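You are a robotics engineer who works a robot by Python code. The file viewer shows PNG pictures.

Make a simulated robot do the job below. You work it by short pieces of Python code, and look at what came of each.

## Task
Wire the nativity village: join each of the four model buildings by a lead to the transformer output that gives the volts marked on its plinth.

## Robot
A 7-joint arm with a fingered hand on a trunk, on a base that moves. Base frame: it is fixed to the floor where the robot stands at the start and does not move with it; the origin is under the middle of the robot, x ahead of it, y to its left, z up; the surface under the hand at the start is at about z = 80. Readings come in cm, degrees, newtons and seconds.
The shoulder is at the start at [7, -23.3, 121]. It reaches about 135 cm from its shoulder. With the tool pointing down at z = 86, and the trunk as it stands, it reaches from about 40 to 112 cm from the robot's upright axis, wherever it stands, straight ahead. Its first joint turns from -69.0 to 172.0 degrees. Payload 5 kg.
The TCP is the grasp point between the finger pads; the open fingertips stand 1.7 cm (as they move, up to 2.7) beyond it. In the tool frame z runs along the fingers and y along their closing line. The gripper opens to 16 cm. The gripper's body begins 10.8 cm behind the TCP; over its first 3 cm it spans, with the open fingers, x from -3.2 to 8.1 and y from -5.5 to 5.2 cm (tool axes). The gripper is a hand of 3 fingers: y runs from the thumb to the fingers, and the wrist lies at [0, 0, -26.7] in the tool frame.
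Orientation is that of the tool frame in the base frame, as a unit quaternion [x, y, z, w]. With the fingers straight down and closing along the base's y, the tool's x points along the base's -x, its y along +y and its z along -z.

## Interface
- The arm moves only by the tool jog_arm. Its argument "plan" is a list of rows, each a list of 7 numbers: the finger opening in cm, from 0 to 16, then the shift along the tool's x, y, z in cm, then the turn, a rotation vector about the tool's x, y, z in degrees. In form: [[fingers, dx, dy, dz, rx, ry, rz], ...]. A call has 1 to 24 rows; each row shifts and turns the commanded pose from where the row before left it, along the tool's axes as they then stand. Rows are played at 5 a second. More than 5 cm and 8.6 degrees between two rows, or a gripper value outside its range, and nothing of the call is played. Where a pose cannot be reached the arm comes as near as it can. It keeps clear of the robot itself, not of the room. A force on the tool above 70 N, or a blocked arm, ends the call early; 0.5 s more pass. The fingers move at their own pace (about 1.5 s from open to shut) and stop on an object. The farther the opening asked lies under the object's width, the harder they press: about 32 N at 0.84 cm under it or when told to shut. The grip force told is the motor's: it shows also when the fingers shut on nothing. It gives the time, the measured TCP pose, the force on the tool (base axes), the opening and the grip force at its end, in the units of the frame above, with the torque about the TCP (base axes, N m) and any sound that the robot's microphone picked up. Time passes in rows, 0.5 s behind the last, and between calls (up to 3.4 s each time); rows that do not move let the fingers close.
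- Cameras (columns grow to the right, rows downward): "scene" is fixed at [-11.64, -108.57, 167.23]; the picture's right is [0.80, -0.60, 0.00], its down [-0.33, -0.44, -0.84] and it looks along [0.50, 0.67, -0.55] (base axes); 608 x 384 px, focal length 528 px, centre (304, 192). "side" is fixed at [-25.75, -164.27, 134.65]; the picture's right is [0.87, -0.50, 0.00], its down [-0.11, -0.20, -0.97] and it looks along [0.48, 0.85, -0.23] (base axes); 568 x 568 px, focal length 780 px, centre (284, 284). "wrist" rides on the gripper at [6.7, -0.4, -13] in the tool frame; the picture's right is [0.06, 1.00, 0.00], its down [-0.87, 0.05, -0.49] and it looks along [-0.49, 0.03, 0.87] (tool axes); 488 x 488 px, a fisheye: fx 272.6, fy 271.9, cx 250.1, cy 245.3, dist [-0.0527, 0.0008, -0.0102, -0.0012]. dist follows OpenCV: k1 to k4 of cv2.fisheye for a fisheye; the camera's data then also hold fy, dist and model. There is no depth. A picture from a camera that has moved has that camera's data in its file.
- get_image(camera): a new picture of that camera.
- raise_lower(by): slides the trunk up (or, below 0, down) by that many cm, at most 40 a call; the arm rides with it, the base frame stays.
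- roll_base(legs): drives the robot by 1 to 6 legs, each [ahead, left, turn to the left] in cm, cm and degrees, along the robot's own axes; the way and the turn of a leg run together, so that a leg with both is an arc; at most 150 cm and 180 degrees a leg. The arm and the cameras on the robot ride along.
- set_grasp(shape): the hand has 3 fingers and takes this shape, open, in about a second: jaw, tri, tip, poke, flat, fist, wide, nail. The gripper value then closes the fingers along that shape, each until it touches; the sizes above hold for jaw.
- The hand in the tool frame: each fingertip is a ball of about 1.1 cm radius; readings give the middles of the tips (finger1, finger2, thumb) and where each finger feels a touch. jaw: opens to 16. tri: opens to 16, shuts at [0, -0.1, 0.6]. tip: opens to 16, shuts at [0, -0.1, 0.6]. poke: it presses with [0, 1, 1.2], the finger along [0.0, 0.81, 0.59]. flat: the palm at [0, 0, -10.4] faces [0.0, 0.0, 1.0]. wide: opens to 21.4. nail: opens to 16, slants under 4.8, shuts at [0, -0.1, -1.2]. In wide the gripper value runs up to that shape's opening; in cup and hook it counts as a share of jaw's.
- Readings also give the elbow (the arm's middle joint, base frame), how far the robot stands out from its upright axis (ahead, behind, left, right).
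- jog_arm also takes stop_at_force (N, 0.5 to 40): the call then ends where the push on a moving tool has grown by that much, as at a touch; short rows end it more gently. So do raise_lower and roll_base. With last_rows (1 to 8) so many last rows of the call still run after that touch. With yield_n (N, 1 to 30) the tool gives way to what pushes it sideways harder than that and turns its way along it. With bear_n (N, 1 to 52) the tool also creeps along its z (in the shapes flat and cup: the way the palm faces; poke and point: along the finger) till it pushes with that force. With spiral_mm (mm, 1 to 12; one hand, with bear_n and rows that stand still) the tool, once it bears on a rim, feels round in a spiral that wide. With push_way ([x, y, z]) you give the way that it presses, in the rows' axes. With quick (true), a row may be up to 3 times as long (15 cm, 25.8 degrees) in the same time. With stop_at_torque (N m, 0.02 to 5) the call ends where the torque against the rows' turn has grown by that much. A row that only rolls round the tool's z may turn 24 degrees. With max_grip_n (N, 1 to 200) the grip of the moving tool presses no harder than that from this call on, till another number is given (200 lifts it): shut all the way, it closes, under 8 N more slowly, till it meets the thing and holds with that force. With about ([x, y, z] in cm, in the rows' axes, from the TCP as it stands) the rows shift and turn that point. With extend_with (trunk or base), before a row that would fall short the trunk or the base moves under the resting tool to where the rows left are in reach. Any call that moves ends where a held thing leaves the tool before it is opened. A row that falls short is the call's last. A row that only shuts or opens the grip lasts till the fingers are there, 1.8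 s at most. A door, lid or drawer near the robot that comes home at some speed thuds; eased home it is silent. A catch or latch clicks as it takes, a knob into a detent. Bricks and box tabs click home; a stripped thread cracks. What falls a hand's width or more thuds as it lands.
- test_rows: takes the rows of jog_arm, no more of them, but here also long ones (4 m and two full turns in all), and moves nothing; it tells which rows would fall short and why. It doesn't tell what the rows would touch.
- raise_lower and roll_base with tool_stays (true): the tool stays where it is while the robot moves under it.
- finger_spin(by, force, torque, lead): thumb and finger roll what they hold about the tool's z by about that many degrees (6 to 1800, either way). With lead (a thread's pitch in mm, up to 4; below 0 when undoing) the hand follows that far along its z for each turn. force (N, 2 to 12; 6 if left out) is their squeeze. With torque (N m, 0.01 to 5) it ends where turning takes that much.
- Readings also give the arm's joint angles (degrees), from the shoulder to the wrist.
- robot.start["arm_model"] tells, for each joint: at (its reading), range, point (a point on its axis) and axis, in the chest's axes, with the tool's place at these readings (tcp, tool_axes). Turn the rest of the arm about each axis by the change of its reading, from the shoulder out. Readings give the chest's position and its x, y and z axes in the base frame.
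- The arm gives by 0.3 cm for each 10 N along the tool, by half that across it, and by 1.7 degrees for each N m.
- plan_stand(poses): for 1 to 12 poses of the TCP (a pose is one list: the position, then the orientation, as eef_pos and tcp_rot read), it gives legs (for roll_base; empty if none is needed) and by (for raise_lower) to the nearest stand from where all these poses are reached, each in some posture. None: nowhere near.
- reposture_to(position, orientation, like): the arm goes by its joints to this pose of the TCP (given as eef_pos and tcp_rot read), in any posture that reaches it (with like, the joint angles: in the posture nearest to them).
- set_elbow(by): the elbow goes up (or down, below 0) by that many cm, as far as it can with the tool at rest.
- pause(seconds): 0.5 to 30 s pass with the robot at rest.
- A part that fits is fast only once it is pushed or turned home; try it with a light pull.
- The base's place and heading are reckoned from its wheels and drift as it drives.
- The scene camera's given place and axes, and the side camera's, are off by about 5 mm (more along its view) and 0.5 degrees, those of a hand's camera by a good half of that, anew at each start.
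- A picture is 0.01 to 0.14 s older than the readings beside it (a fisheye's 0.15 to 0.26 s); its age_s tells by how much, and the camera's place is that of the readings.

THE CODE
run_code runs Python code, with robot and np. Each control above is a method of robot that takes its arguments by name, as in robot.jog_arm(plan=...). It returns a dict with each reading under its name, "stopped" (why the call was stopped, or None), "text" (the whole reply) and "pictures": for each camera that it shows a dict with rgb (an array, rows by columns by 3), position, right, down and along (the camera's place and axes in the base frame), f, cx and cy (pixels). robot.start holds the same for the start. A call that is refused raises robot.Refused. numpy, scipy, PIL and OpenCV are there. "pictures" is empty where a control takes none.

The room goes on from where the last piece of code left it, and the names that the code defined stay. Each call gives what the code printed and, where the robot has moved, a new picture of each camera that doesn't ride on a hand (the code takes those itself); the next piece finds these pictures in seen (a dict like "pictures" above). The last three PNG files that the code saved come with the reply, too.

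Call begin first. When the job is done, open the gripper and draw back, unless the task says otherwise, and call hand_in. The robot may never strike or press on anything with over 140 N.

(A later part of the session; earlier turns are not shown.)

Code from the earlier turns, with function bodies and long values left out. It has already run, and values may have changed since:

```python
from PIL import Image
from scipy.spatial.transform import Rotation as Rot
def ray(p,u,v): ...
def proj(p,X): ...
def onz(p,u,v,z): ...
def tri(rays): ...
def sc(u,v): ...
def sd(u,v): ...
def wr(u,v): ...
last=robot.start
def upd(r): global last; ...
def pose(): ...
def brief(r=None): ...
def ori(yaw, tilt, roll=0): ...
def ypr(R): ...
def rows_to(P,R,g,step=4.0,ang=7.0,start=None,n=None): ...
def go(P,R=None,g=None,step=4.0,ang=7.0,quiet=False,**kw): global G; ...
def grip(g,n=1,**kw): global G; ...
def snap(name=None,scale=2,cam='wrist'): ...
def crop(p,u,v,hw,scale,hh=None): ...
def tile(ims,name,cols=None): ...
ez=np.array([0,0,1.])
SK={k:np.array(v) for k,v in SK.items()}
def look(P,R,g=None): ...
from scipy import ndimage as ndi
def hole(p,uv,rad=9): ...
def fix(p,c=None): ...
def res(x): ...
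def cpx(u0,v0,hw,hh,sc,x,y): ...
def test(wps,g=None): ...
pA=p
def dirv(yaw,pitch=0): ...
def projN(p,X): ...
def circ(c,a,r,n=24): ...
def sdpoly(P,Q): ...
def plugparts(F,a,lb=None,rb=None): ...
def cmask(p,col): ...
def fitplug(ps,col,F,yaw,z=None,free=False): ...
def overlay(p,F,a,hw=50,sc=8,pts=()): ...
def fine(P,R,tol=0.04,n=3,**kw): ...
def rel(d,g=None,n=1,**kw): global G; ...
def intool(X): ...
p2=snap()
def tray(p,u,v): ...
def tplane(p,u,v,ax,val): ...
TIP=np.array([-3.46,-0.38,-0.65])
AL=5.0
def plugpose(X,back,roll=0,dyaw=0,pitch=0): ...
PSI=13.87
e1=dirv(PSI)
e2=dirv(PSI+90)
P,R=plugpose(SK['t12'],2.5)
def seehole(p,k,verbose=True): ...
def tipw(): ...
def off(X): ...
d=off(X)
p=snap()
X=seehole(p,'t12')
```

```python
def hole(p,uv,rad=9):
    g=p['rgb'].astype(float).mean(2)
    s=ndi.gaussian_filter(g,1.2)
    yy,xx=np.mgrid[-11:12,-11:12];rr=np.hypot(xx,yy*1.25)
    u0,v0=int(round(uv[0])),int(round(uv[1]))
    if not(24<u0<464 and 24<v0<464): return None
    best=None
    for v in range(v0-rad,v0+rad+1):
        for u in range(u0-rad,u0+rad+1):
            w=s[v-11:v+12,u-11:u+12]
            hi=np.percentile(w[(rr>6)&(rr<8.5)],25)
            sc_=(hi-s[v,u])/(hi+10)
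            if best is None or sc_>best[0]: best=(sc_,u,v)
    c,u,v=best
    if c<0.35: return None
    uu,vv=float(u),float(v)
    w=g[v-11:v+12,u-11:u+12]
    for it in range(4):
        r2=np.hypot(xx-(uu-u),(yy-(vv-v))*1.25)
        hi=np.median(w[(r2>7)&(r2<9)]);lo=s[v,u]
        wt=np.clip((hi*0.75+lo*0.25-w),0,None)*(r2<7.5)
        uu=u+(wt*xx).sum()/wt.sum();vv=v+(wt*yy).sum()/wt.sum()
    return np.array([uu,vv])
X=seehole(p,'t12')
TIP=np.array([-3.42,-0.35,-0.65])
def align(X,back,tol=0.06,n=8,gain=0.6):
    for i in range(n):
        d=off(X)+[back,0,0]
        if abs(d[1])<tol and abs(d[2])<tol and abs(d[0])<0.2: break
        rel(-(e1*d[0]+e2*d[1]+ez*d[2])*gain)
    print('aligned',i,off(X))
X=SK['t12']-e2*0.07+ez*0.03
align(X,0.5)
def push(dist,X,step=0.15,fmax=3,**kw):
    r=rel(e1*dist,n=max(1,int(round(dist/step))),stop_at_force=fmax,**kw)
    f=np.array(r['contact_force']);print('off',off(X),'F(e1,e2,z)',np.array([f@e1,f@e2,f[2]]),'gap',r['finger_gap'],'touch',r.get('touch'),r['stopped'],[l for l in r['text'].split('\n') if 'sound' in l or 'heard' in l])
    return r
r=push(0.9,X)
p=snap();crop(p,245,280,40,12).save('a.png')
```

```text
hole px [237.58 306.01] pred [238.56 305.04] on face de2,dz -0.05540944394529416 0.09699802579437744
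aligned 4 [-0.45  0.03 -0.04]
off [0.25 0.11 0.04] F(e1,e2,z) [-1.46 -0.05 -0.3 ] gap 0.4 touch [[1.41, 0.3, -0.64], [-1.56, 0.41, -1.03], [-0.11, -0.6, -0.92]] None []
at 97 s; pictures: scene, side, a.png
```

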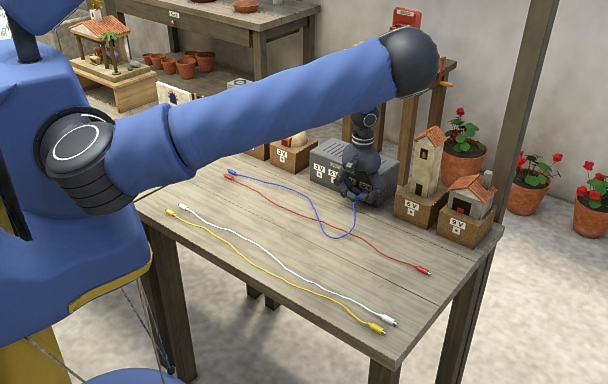

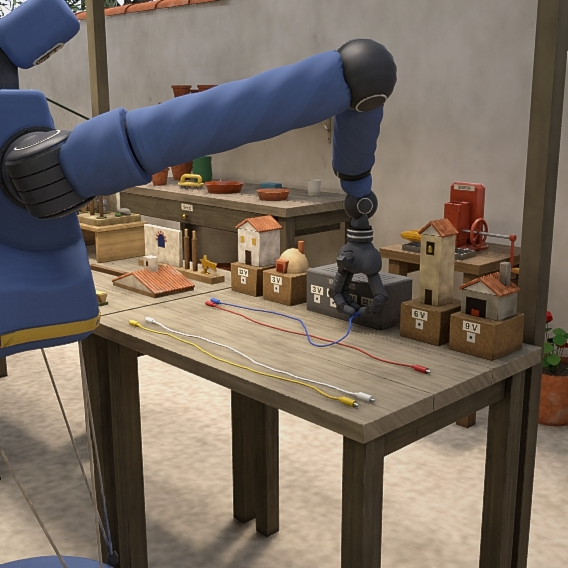

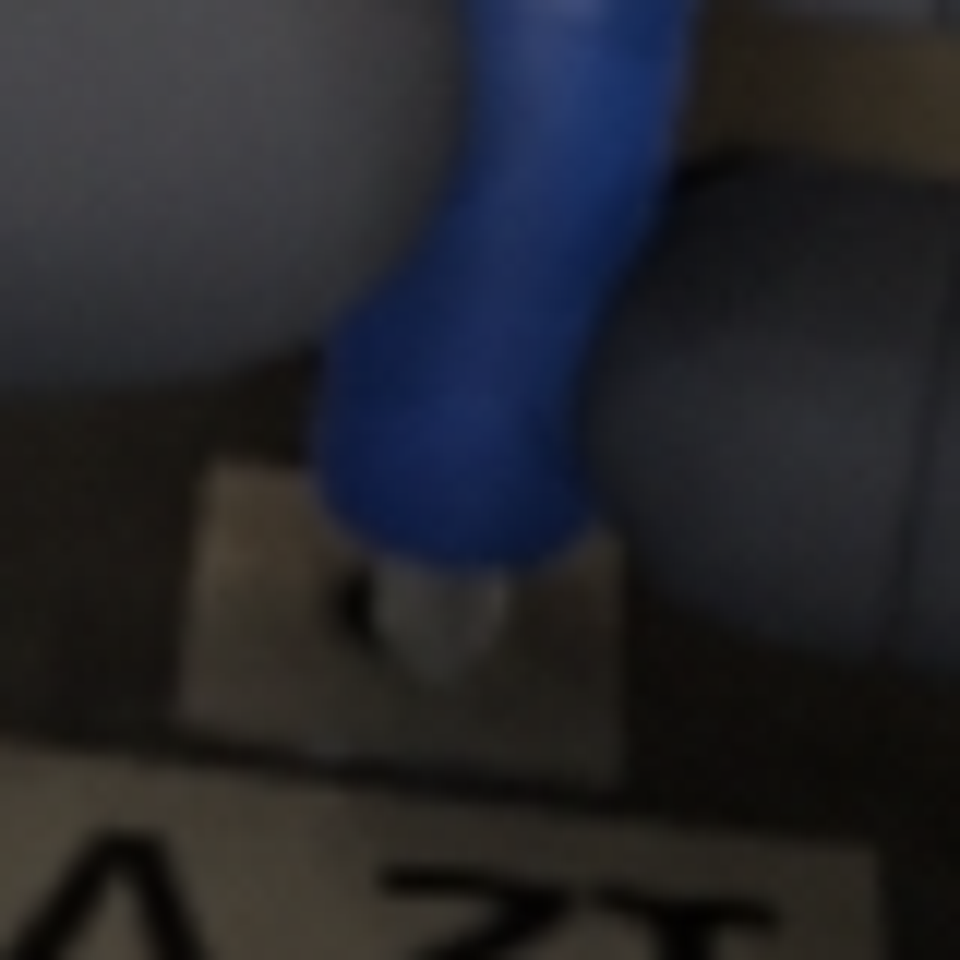

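```python
def mf(s=1.5):
    r=upd(robot.pause(seconds=s));f=np.array(r['mean force']);return np.array([f@e1,f@e2,f[2]])
print(mf(2),off(X))
def bright(im,gam=0.55):
    A=np.array(im).astype(float)/255;return Image.fromarray((A**gam*255).astype(np.uint8))
p=snap();q=snap(cam='side');q2=snap(cam='scene')
tile([bright(crop(p,245,280,40,10)),bright(crop(q,362,305,25,16))],'a.png')
rel(-e1*0.5);print(mf(2),off(X));p3=snap();bright(crop(p3,245,280,40,10)).save('b.png')
```

```text
[-0.35 -0.02 -0.18] [0.23 0.12 0.04]
[ 0.17 -0.15 -0.12] [-0.04  0.06 -0.01]
at 106 s; pictures: scene, side, a.png, b.png
```

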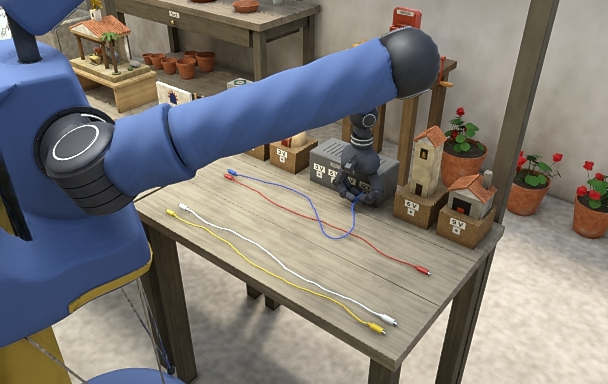

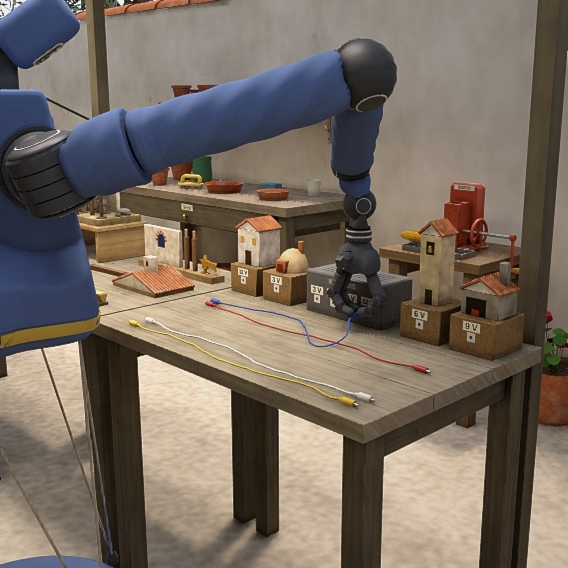

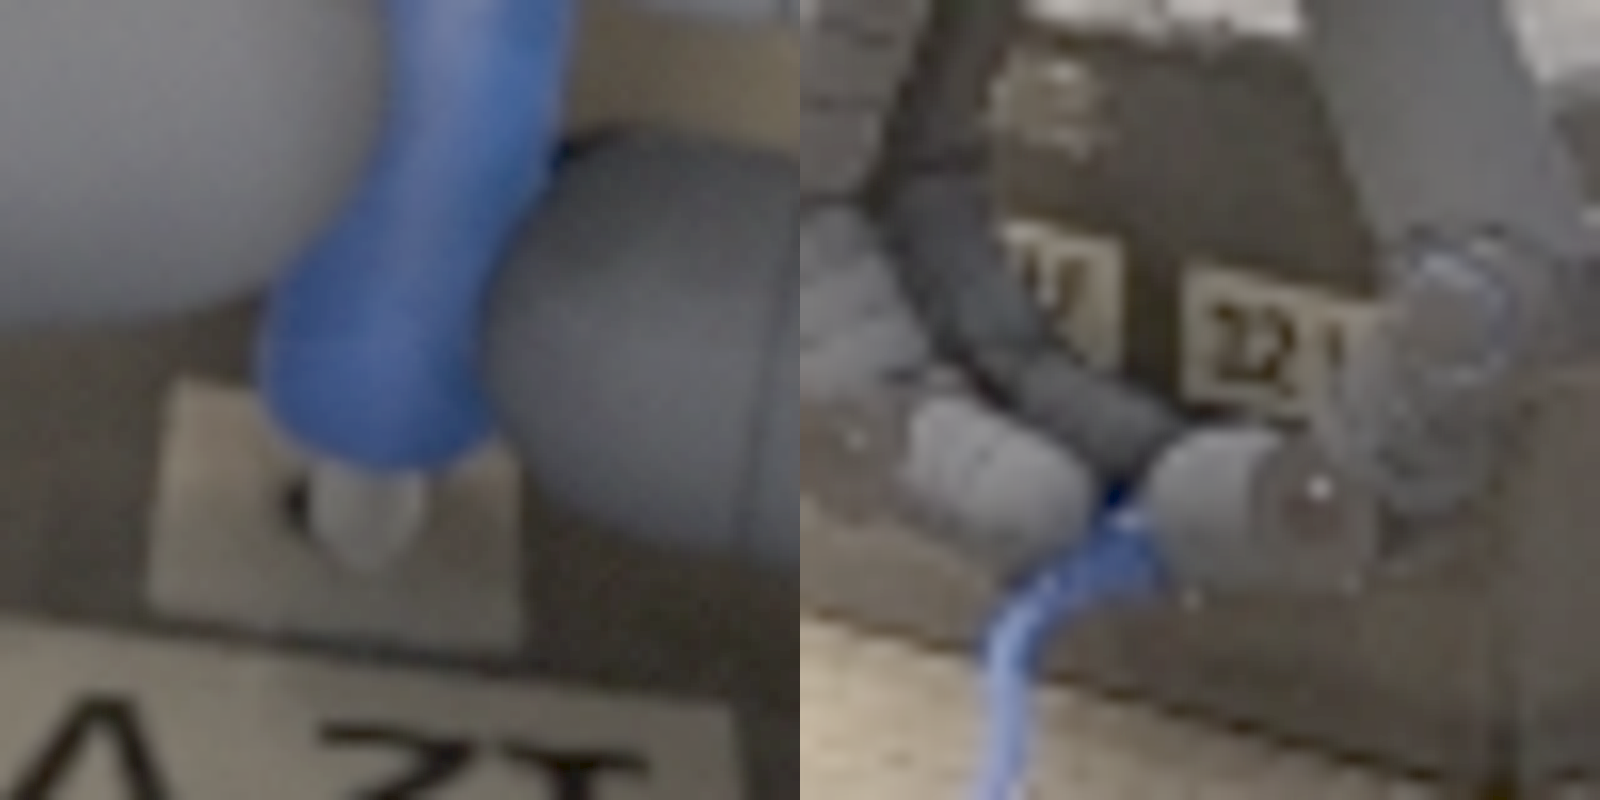

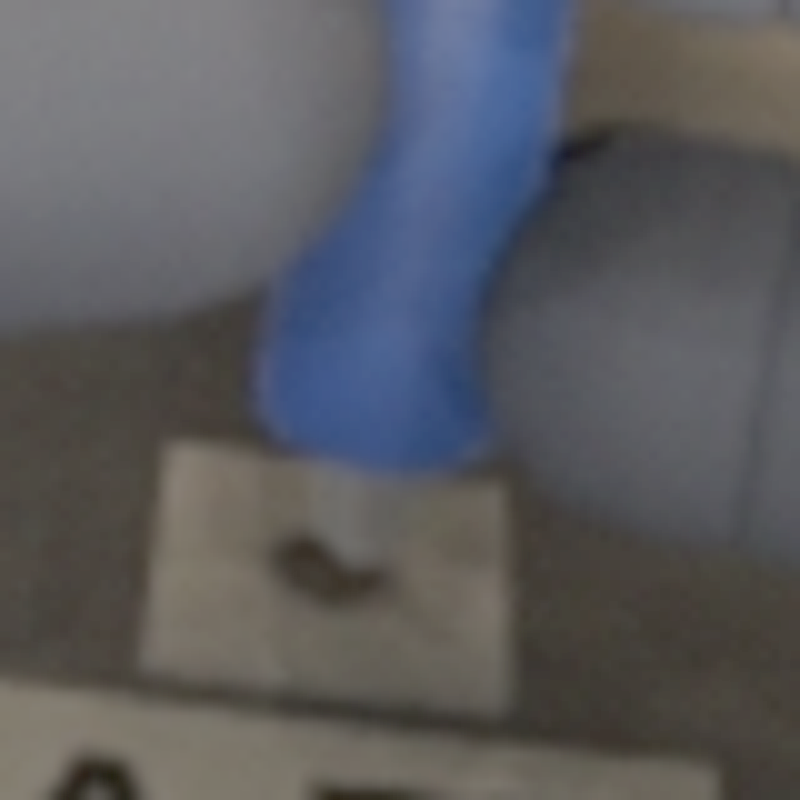

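```python
X2=X-ez*0.35-e2*0.03
align(X2,0.3)
r=push(0.9,X,fmax=2.5)
print(mf(1));p=snap();bright(crop(p,245,280,40,10)).save('b.png')
```

```text
aligned 2 [-0.25 -0.01 -0.  ]
off [ 0.49 -0.04 -0.34] F(e1,e2,z) [ 0.29 -0.48  0.9 ] gap 0.39 touch [[1.09, 0.28, -0.35], [-1.51, 0.45, -0.92], [-0.22, -0.67, -0.73]] stopped in row 6: the force on the tool changed by as much as was asked; the commanded pose now lies on the row's line, as far along as the tool got []
[ 0.67 -0.    0.86]
at 110 s; pictures: scene, side, b.png
```

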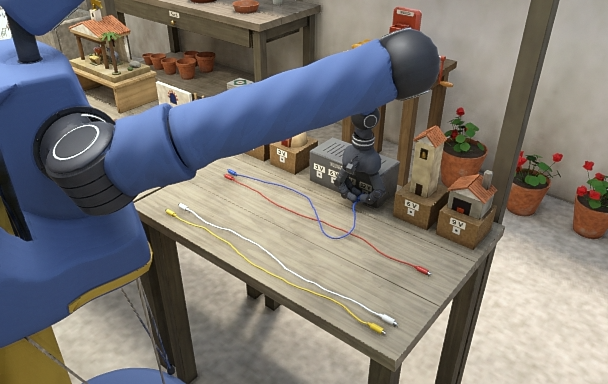

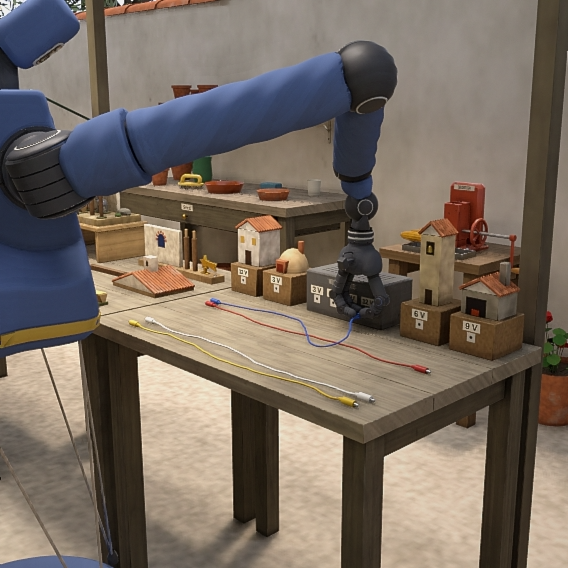

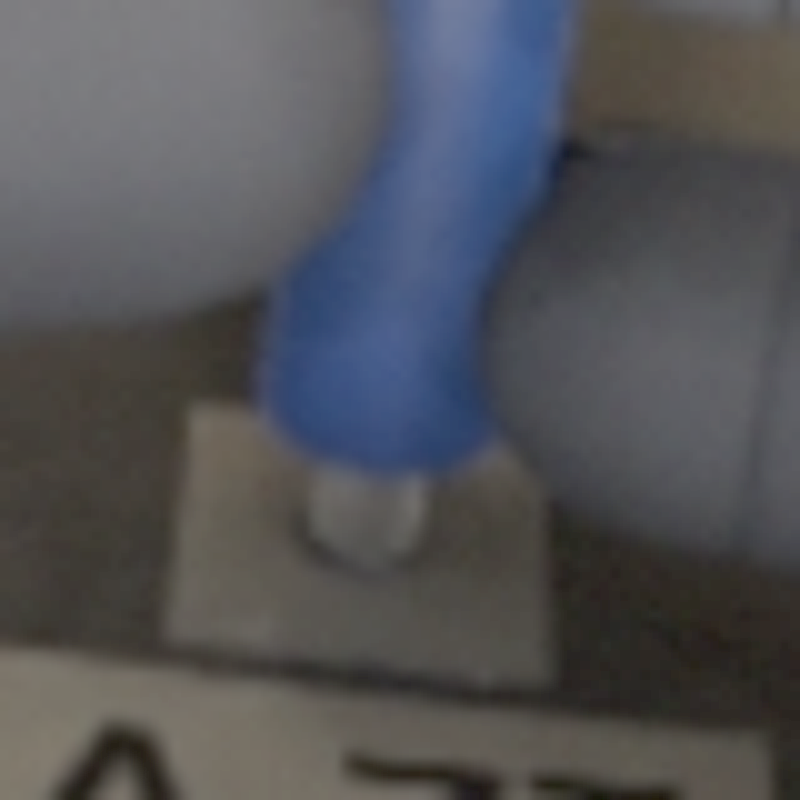

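```python
ims=[]
rel(ez*0.06)
for i in range(3):
    r=push(0.25,X,step=0.08,fmax=6)
    print(mf(1));p=snap();ims.append(bright(crop(p,245,270,45,7)))
    if r['stopped']: break
tile(ims,'b.png')
```

```text
off [ 0.63 -0.11 -0.31] F(e1,e2,z) [-4.44  0.38 -1.  ] gap 0.35 touch [[1.18, 0.34, -0.4], [-1.47, 0.5, -0.88], [-0.19, -0.56, -0.71]] None []
[-4.17  0.29 -0.3 ]
off [ 0.55 -0.08 -0.25] F(e1,e2,z) [-6.55 -0.24 -0.8 ] gap 0.35 touch [[1.18, 0.35, -0.41], [-1.49, 0.5, -0.84], [-0.23, -0.59, -0.71]] None []
[-6.23  0.09 -0.61]
off [ 0.89 -0.1  -0.34] F(e1,e2,z) [-10.85   1.96   0.  ] gap 0.35 touch [[1.13, 0.26, -0.35], [-1.53, 0.56, -0.86], [0.03, -0.57, -0.73]] None []
[-10.08   1.2    0.81]
at 117 s; pictures: scene, side, b.png
```

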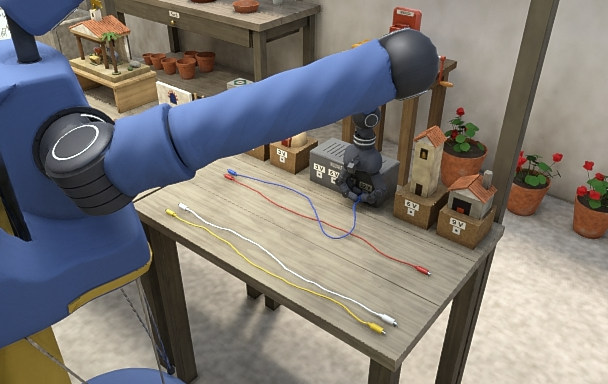

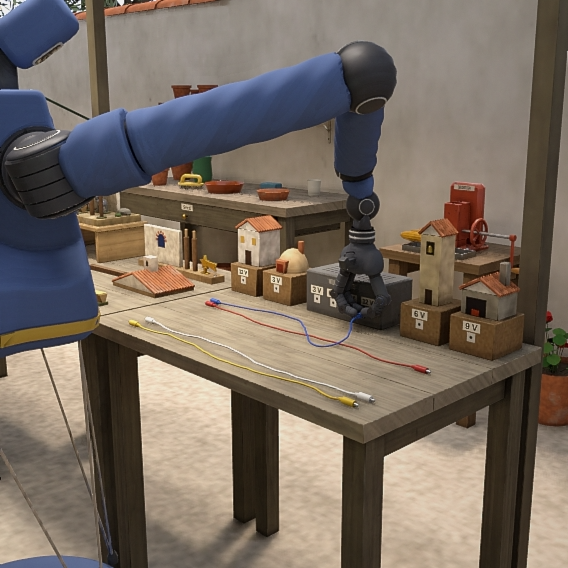

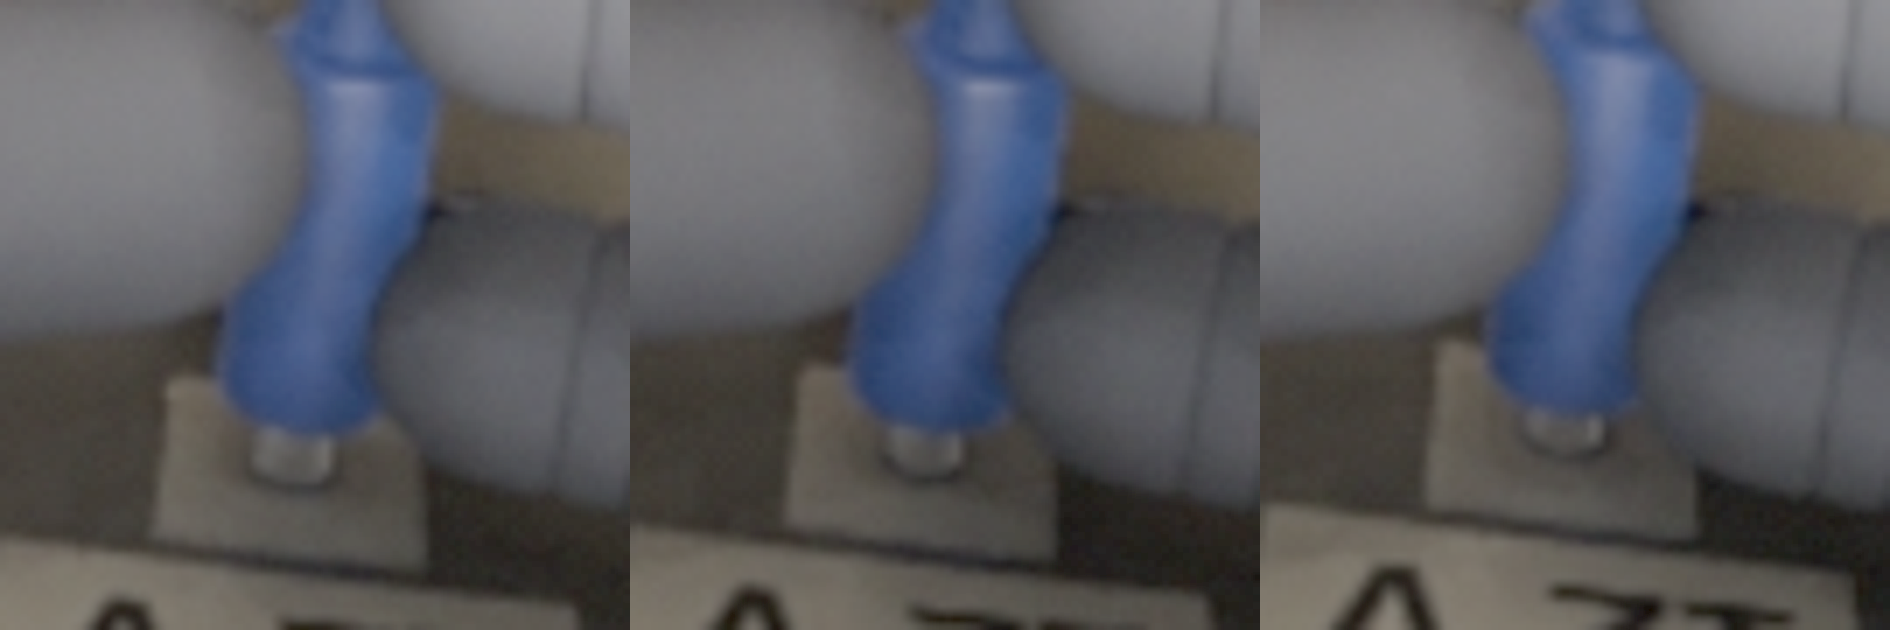

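```python
ims=[]
for i in range(3):
    r=rel(ez*0.12)
    print(mf(1),off(X),last['touch'],last['finger_gap']);p=snap();ims.append(bright(crop(p,245,270,45,7)))
tile(ims,'b.png');print(last['text'])
```

```text
[-8.68  0.55  0.28] [ 0.98 -0.21 -0.19] [[1.16, 0.31, -0.29], [-1.5, 0.47, -0.74], [-0.18, -0.64, -0.61]] 0.33
[-6.81 -0.08 -0.92] [ 1.03  0.01 -0.07] [[1.06, 0.32, -0.32], [-1.55, 0.51, -0.88], [-0.33, -0.66, -0.6]] 0.32
[-6.79 -0.27 -1.15] [ 0.95 -0.06 -0.11] [[1.12, 0.28, -0.35], [-1.48, 0.52, -0.79], [-0.27, -0.61, -0.58]] 0.31
t: 121.0
eef_pos: [77.84, -18.32, 83.31]
tcp_rot: [-0.166, 0.986, 0.001, -0.002]
contact_force: [-5.9, -1.0, -1.6]
mean force: [-6.53, -1.89, -1.15]
wrist_torque: [-0.01, 0.01, -0.02]
finger_gap: 0.31
grasp_force: 11.7
shape: nail
fingertips: [[1.45, 1.04, -1.22], [-1.48, 1.2, -1.23], [0.05, -1.48, -1.34]]
touch: [[1.12, 0.28, -0.35], [-1.48, 0.52, -0.79], [-0.27, -0.61, -0.58]]
joint angles: [112.1, 30.6, -125.7, 102.0, -62.9, 13.5, 49.6]
elbow: [54.26, -49.39, 137.73]
trunk travel left (down, up): [-59.9, 34.1]
robot x, y, heading: [0.1, 0.1, 0.2]
stands out: [83.6, 28.0, 28.0, 59.5]
chest position: [0.61, -0.47, 120.81]
chest axes: [[1.0, 0.0, -0.0045], [0.0, 1.0, 0.0037], [0.0045, -0.0037, 1.0]]
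at 121 s; pictures: scene, side, b.png
```

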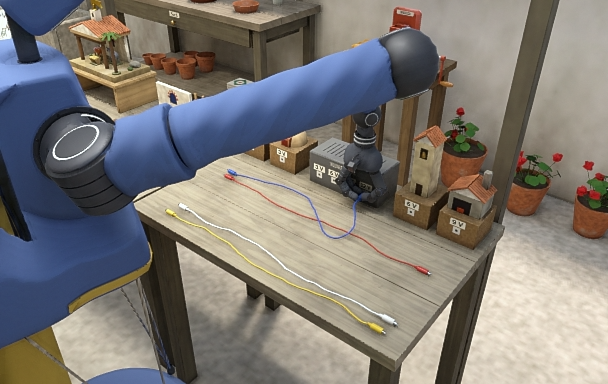

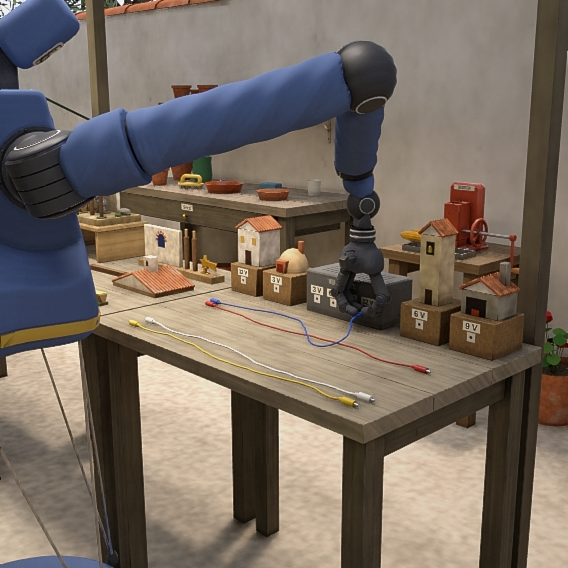

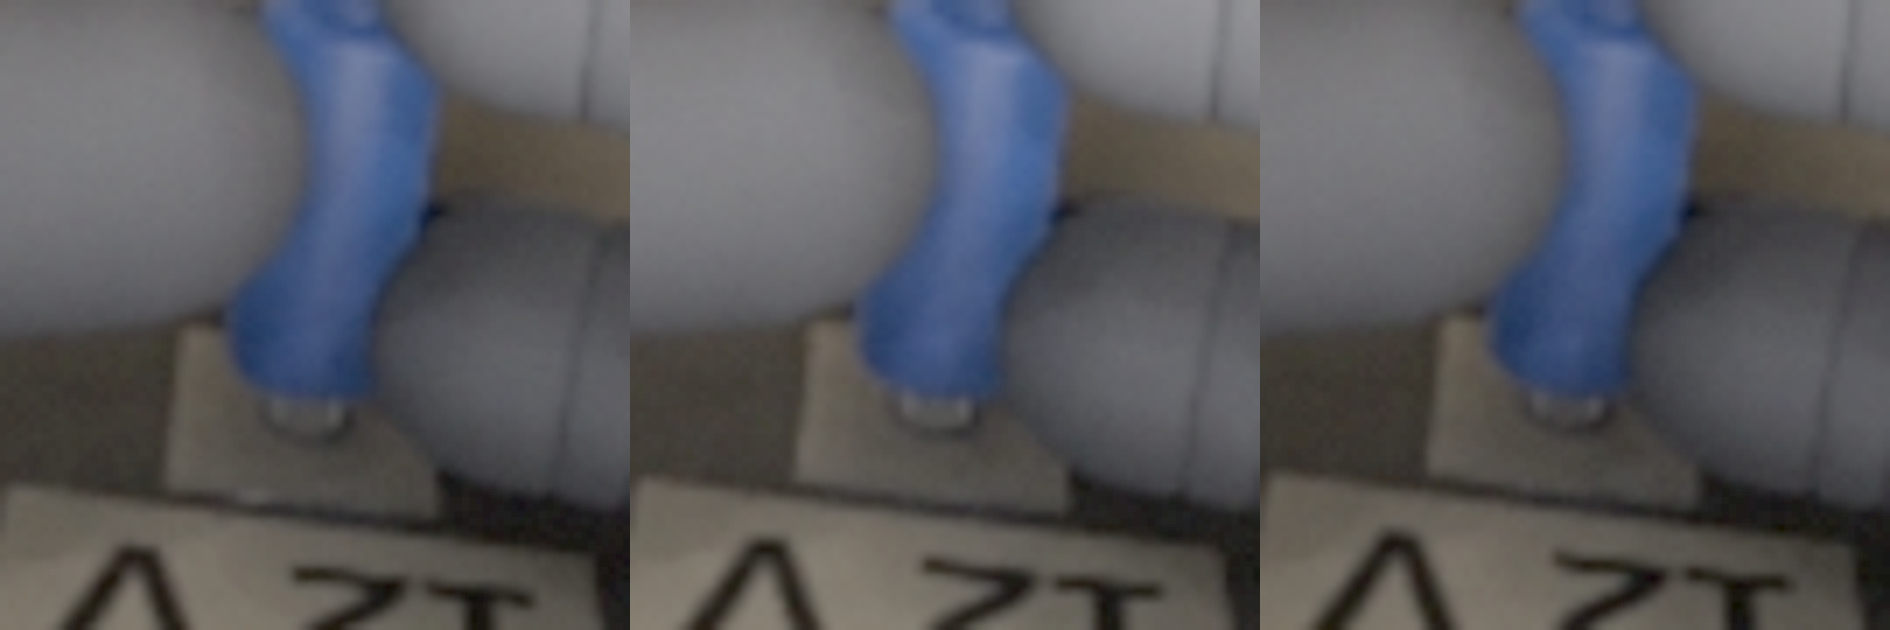

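```python
r=grip(0,3,max_grip_n=25);print(r['grasp_force'],r['finger_gap'],mf(.5))
ims=[]
for i in range(3):
    r=push(0.22,X,step=0.08,fmax=8)
    f=mf(.6);print(f,last['grasp_force']);p=snap();ims.append(bright(crop(p,245,270,45,7)))
    if r['stopped'] or f[0]<-17: break
tile(ims,'b.png');print(r['text'])
```

```text
24.9 0.08 [-6.84 -0.23 -0.47]
off [ 1.   -0.07 -0.07] F(e1,e2,z) [-9.31 -0.17 -0.8 ] gap 0.08 touch [[1.0, 0.21, -0.35], [-1.28, 0.42, -0.63], [-0.27, -0.55, -0.48]] None []
[-9.87  0.37 -0.23] 25.2
off [ 1.04 -0.15  0.03] F(e1,e2,z) [-14.92   0.49  -0.9 ] gap 0.07 touch [[1.09, 0.34, -0.32], [-1.3, 0.52, -0.66], [-0.17, -0.56, -0.41]] None []
[-15.25   0.77  -0.67] 25.2
off [ 1.26 -0.1   0.02] F(e1,e2,z) [-16.86   1.79  -0.3 ] gap 0.07 touch [[1.14, 0.31, -0.2], [-1.51, 0.47, -0.68], [-0.23, -0.6, -0.29]] None []
[-16.24   0.98  -0.55] 24.9
t: 126.3
eef_pos: [78.15, -18.29, 83.44]
tcp_rot: [-0.166, 0.986, 0.0, -0.002]
contact_force: [-16.8, -2.3, -0.3]
wrist_torque: [0.02, -0.13, 0.09]
finger_gap: 0.07
grasp_force: 25.3
shape: nail
fingertips: [[1.5, 1.06, -1.11], [-1.52, 1.22, -1.08], [0.02, -1.42, -1.29]]
touch: [[1.14, 0.31, -0.2], [-1.51, 0.47, -0.68], [-0.23, -0.6, -0.29]]
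joint angles: [111.9, 30.3, -125.6, 101.3, -63.1, 13.8, 49.3]
elbow: [54.34, -48.83, 137.66]
joints allow a turn about the tool's z of: [130.0, -220.0]
trunk travel left (down, up): [-59.9, 34.1]
robot x, y, heading: [0.1, 0.1, 0.2]
stands out: [83.9, 28.0, 28.0, 59.3]
chest position: [0.42, -0.49, 120.81]
chest axes: [[1.0, 0.0, -0.0036], [0.0, 1.0, 0.0038], [0.0036, -0.0038, 1.0]]
at 127 s; pictures: scene, side, b.png
```

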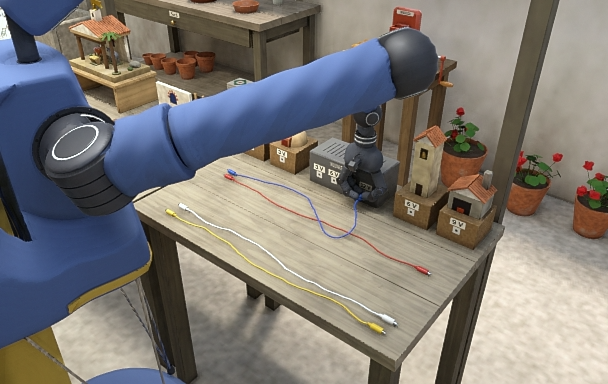

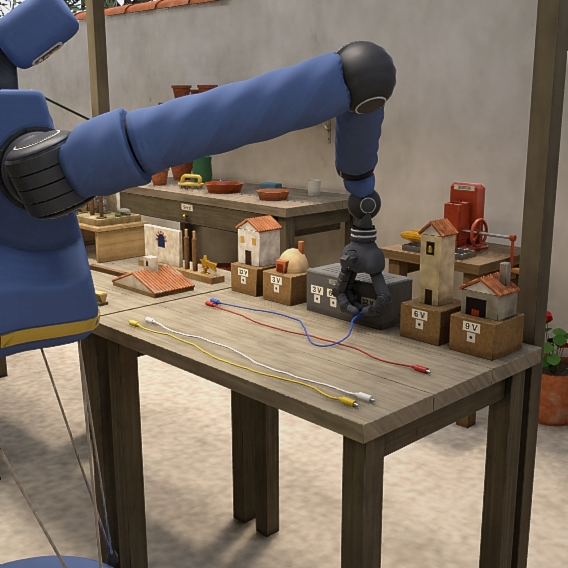

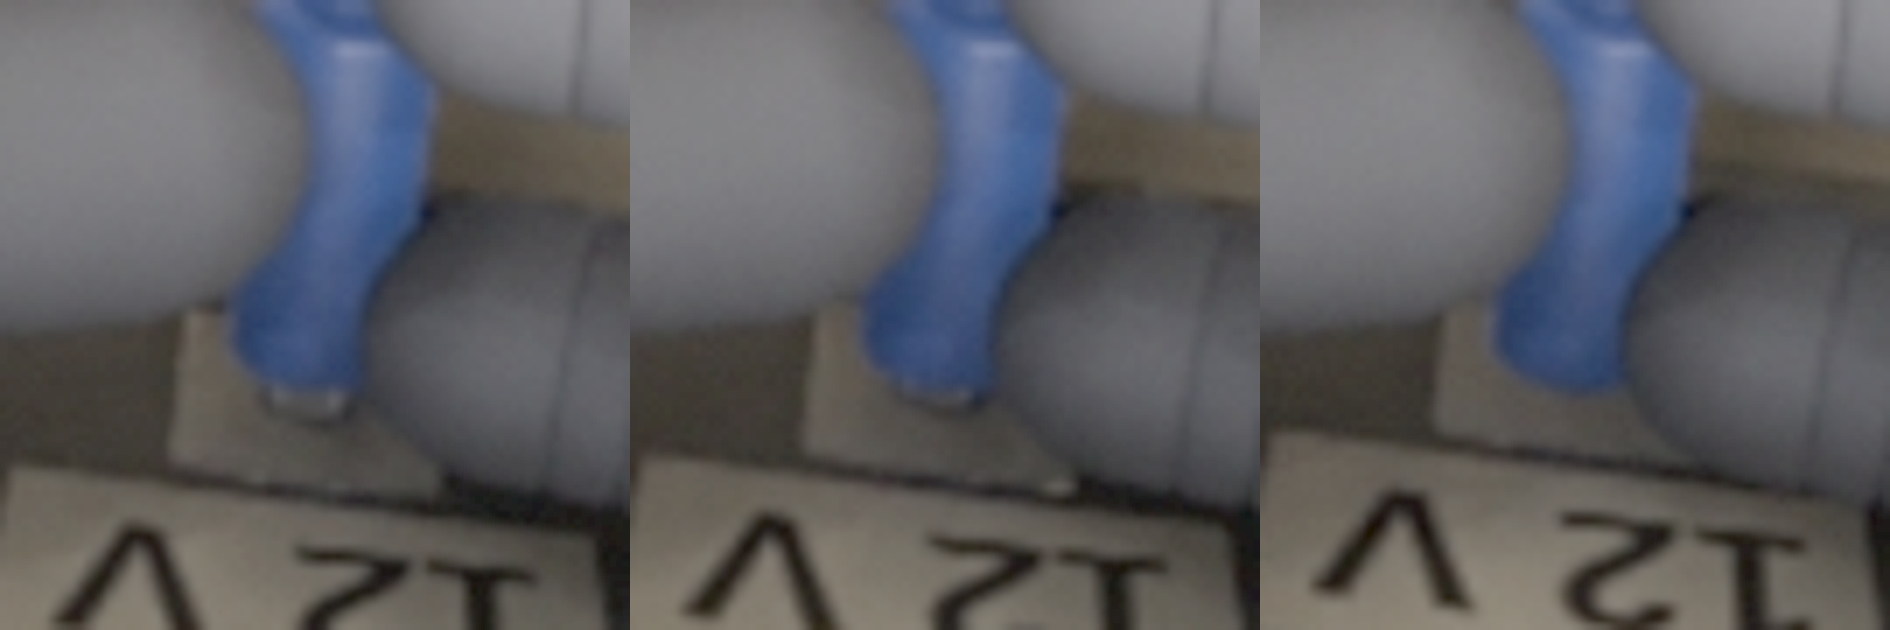

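```python
ims=[]
for i in range(2):
    r=push(0.2,X,step=0.07,fmax=8)
    f=mf(.6);print(f,last['wrist_torque'],last['touch']);p=snap();ims.append(bright(crop(p,245,270,45,7)))
    if r['stopped'] or f[0]<-21: break
tile(ims,'b.png');print(r['text'])
```

```text
off [ 1.41 -0.2   0.09] F(e1,e2,z) [-17.95   1.14  -0.9 ] gap 0.07 touch [[1.1, 0.31, -0.23], [-1.57, 0.57, -0.73], [-0.23, -0.6, -0.38]] None ['heard: snap']
[-17.67   0.87  -0.95] [0.02, -0.17, 0.19] [[1.14, 0.32, -0.27], [-1.61, 0.55, -0.85], [-0.24, -0.66, -0.4]]
off [ 1.55 -0.09 -0.01] F(e1,e2,z) [-25.32  -0.34  -0.5 ] gap 0.07 touch [[1.15, 0.32, -0.32], [-1.72, 0.73, -0.81], [-0.21, -0.61, -0.41]] None []
[-24.09  -0.03   0.15] [0.06, -0.33, 0.31] [[1.12, 0.3, -0.24], [-1.7, 0.74, -0.85], [-0.15, -0.69, -0.47]]
t: 129.4
eef_pos: [78.44, -18.23, 83.4]
tcp_rot: [-0.17, 0.985, 0.0, 0.0]
contact_force: [-24.5, -6.4, -0.5]
wrist_torque: [0.08, -0.34, 0.31]
finger_gap: 0.07
grasp_force: 25.1
shape: nail
fingertips: [[1.5, 1.06, -1.11], [-1.52, 1.22, -1.08], [0.02, -1.42, -1.29]]
touch: [[1.15, 0.32, -0.32], [-1.72, 0.73, -0.81], [-0.21, -0.61, -0.41]]
joint angles: [111.8, 30.2, -125.6, 101.1, -63.0, 13.6, 48.7]
elbow: [54.39, -49.02, 137.56]
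joints allow a turn about the tool's z of: [130.0, -220.0]
trunk travel left (down, up): [-59.9, 34.1]
robot x, y, heading: [0.09, 0.1, 0.2]
stands out: [84.0, 28.0, 28.0, 59.2]
chest position: [0.4, -0.44, 120.86]
chest axes: [[1.0, -0.0001, -0.0031], [0.0001, 1.0, 0.0039], [0.0031, -0.0039, 1.0]]
at 130 s; pictures: scene, side, b.png
```

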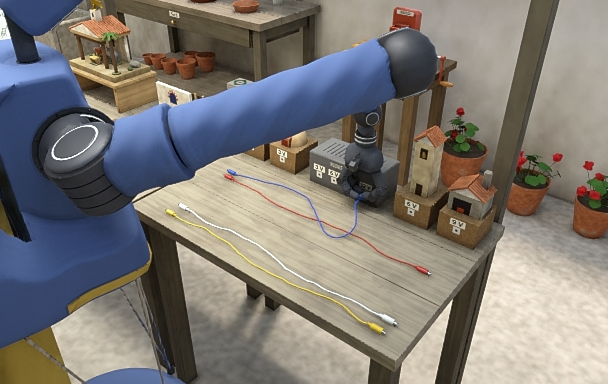

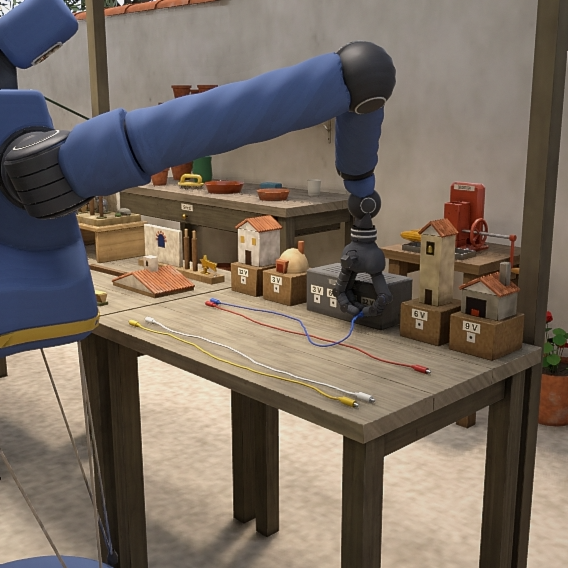

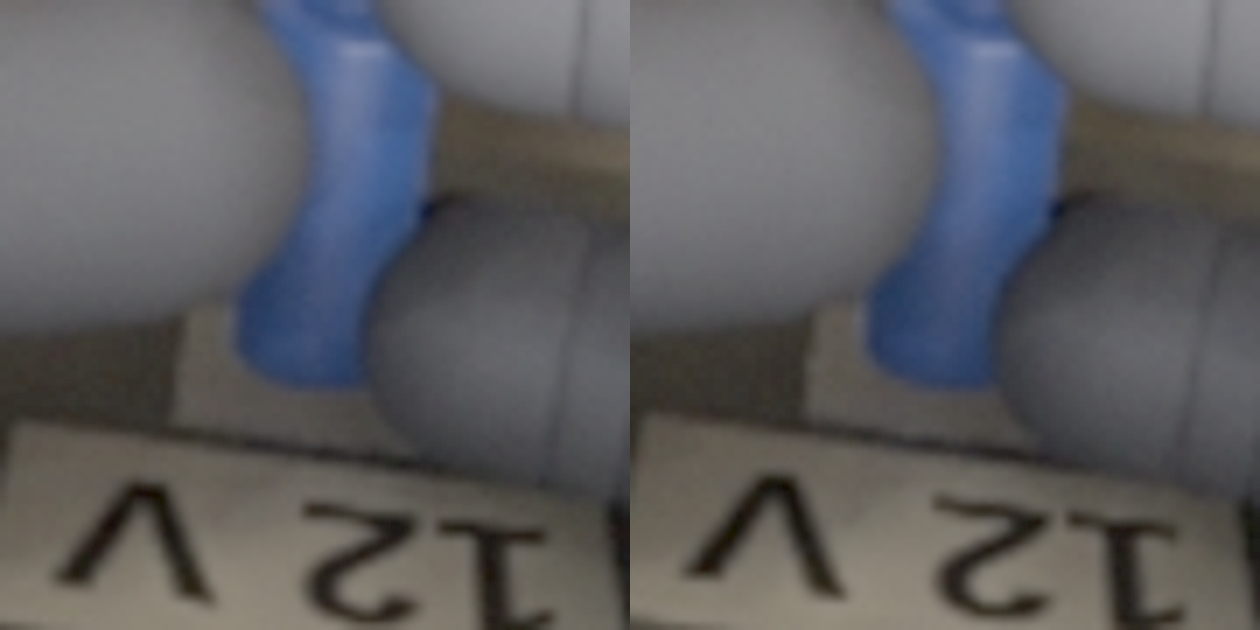

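```python
for i in range(10):
    rel(-e1*0.15);f=mf(.5);print(f,off(X))
    if f[0]>1.5: break
p=snap();im1=bright(crop(p,245,270,45,7))
rel(e1*0.07)
r=grip(2.0,3);print(r['text'])
rel(-e1*0.5);r=rel(ez*4-e1*1,n=5,stop_at_force=4);brief()
p=snap('w.png');im2=bright(crop(p,245,240,45,7));tile([im1,im2],'b.png')
```

```text
[-23.52   1.22  -0.14] [ 1.56 -0.09 -0.  ]
[-18.14   1.18  -0.4 ] [ 1.55 -0.09  0.01]
[-10.14   2.18  -1.95] [ 1.55 -0.1   0.02]
[-5.11  2.07 -2.41] [ 1.53 -0.1   0.03]
[-2.06  2.97 -3.01] [ 1.39 -0.1   0.01]
[ 3.79  1.34 -3.45] [ 1.35 -0.09  0.03]
t: 137.5
eef_pos: [78.32, -18.22, 83.51]
tcp_rot: [-0.166, 0.986, 0.0, -0.001]
contact_force: [-1.4, 0.0, 0.3]
mean force: [-1.0, 0.24, -0.37]
wrist_torque: [-0.02, -0.04, 0.04]
finger_gap: 2.18
grasp_force: 0.1
shape: nail
fingertips: [[1.52, 1.92, -1.18], [-1.5, 2.25, -1.23], [0.0, -2.12, -1.28]]
touch: [-, [-2.48, 2.07, -1.22], -]
joint angles: [112.0, 30.6, -125.4, 101.6, -63.2, 13.5, 49.2]
elbow: [54.17, -49.21, 137.48]
joints allow a turn about the tool's z of: [130.0, -220.0]
trunk travel left (down, up): [-59.9, 34.1]
robot x, y, heading: [0.1, 0.1, 0.2]
stands out: [83.9, 28.0, 28.0, 59.5]
chest position: [0.47, -0.42, 120.83]
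chest axes: [[1.0, 0.0001, -0.0048], [-0.0001, 1.0, 0.0035], [0.0048, -0.0035, 1.0]]
t 140.2 pos [76.92, -18.61, 87.55] ypr [19.   -0.09  0.13] F [0.0, 0.4, -0.5] gap 2.05 gf 0.0 stop None
at 140 s; pictures: scene, side, w.png, b.png
```

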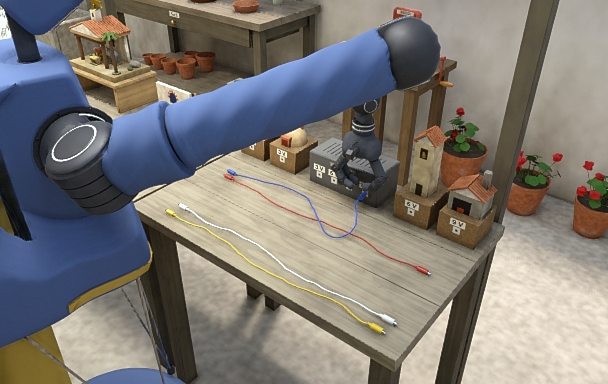

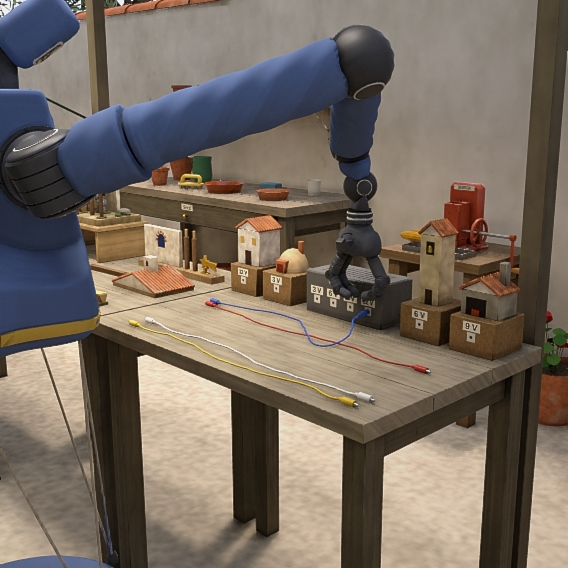

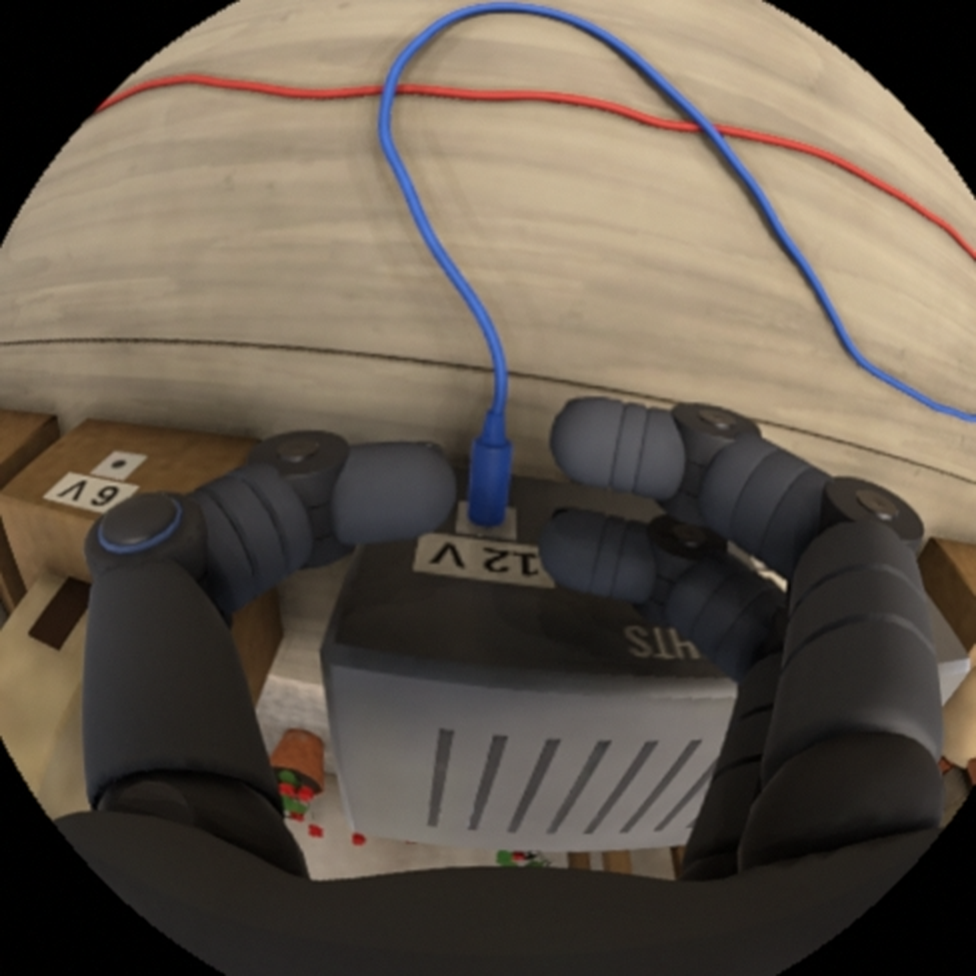

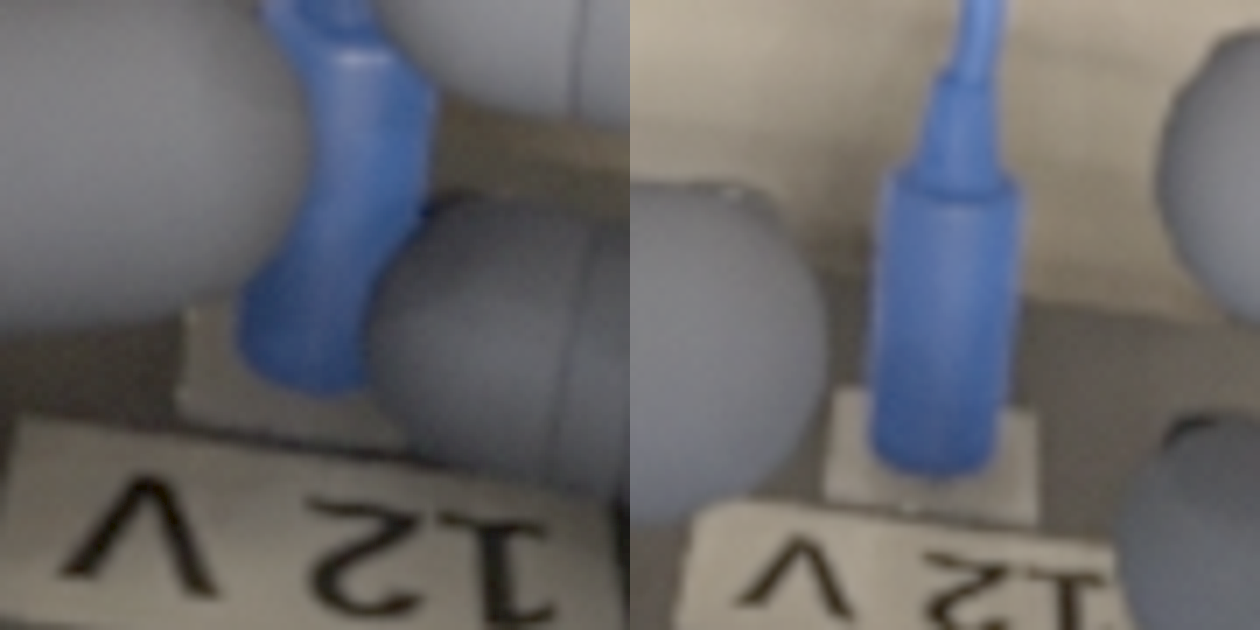

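```python
go(pose()[0]+ez*6,ori(PSI,0),3.5)
go(SK['t12']+e1*5+ez*9.5,ori(PSI,0));upd(robot.pause(seconds=.5))
p=snap();c=proj(fix(p),SK['t12']);im1=bright(crop(p,c[0],c[1]-10,35,12))
print(fitplug([p],'blue',SK['t12']+e1*0.2-ez*.2,PSI,z=83.85))
go(SK['t12']-e1*8+ez*12,ori(30,0))
go([58,10,95],ori(70,0))
go([58,18,88],ori(103,0));upd(robot.pause(seconds=.5))
p=snap('w.png');im1.save('a.png');print(last['joint angles'])
```

```text
t 141.0 pos [76.84, -18.49, 93.44] ypr [14.01  0.21 -0.14] F [-0.7, 1.0, 0.0] gap 3.21 gf 0.0 stop None
t 142.0 pos [85.03, -16.63, 93.53] ypr [13.67 -0.33  0.15] F [-1.3, 0.1, -0.4] gap 3.22 gf 0.0 stop None
[ 80.36 -17.46  83.85  17.1    2.75   0.65]
t 143.7 pos [72.32, -19.45, 96.13] ypr [30.27  0.22 -0.06] F [-0.9, 0.1, -0.2] gap 3.22 gf 0.0 stop None
t 146.6 pos [58.01, 10.16, 95.07] ypr [70.05  0.04  0.25] F [0.3, -0.1, -0.3] gap 3.22 gf 0.1 stop None
t 148.1 pos [58.06, 17.63, 87.97] ypr [102.91  -0.11   0.5 ] F [1.0, -1.1, -0.5] gap 3.22 gf 0.1 stop None
[117.2, -0.1, -115.9, 111.2, -56.6, 16.8, 7.0]
at 149 s; pictures: scene, side, w.png, a.png
```

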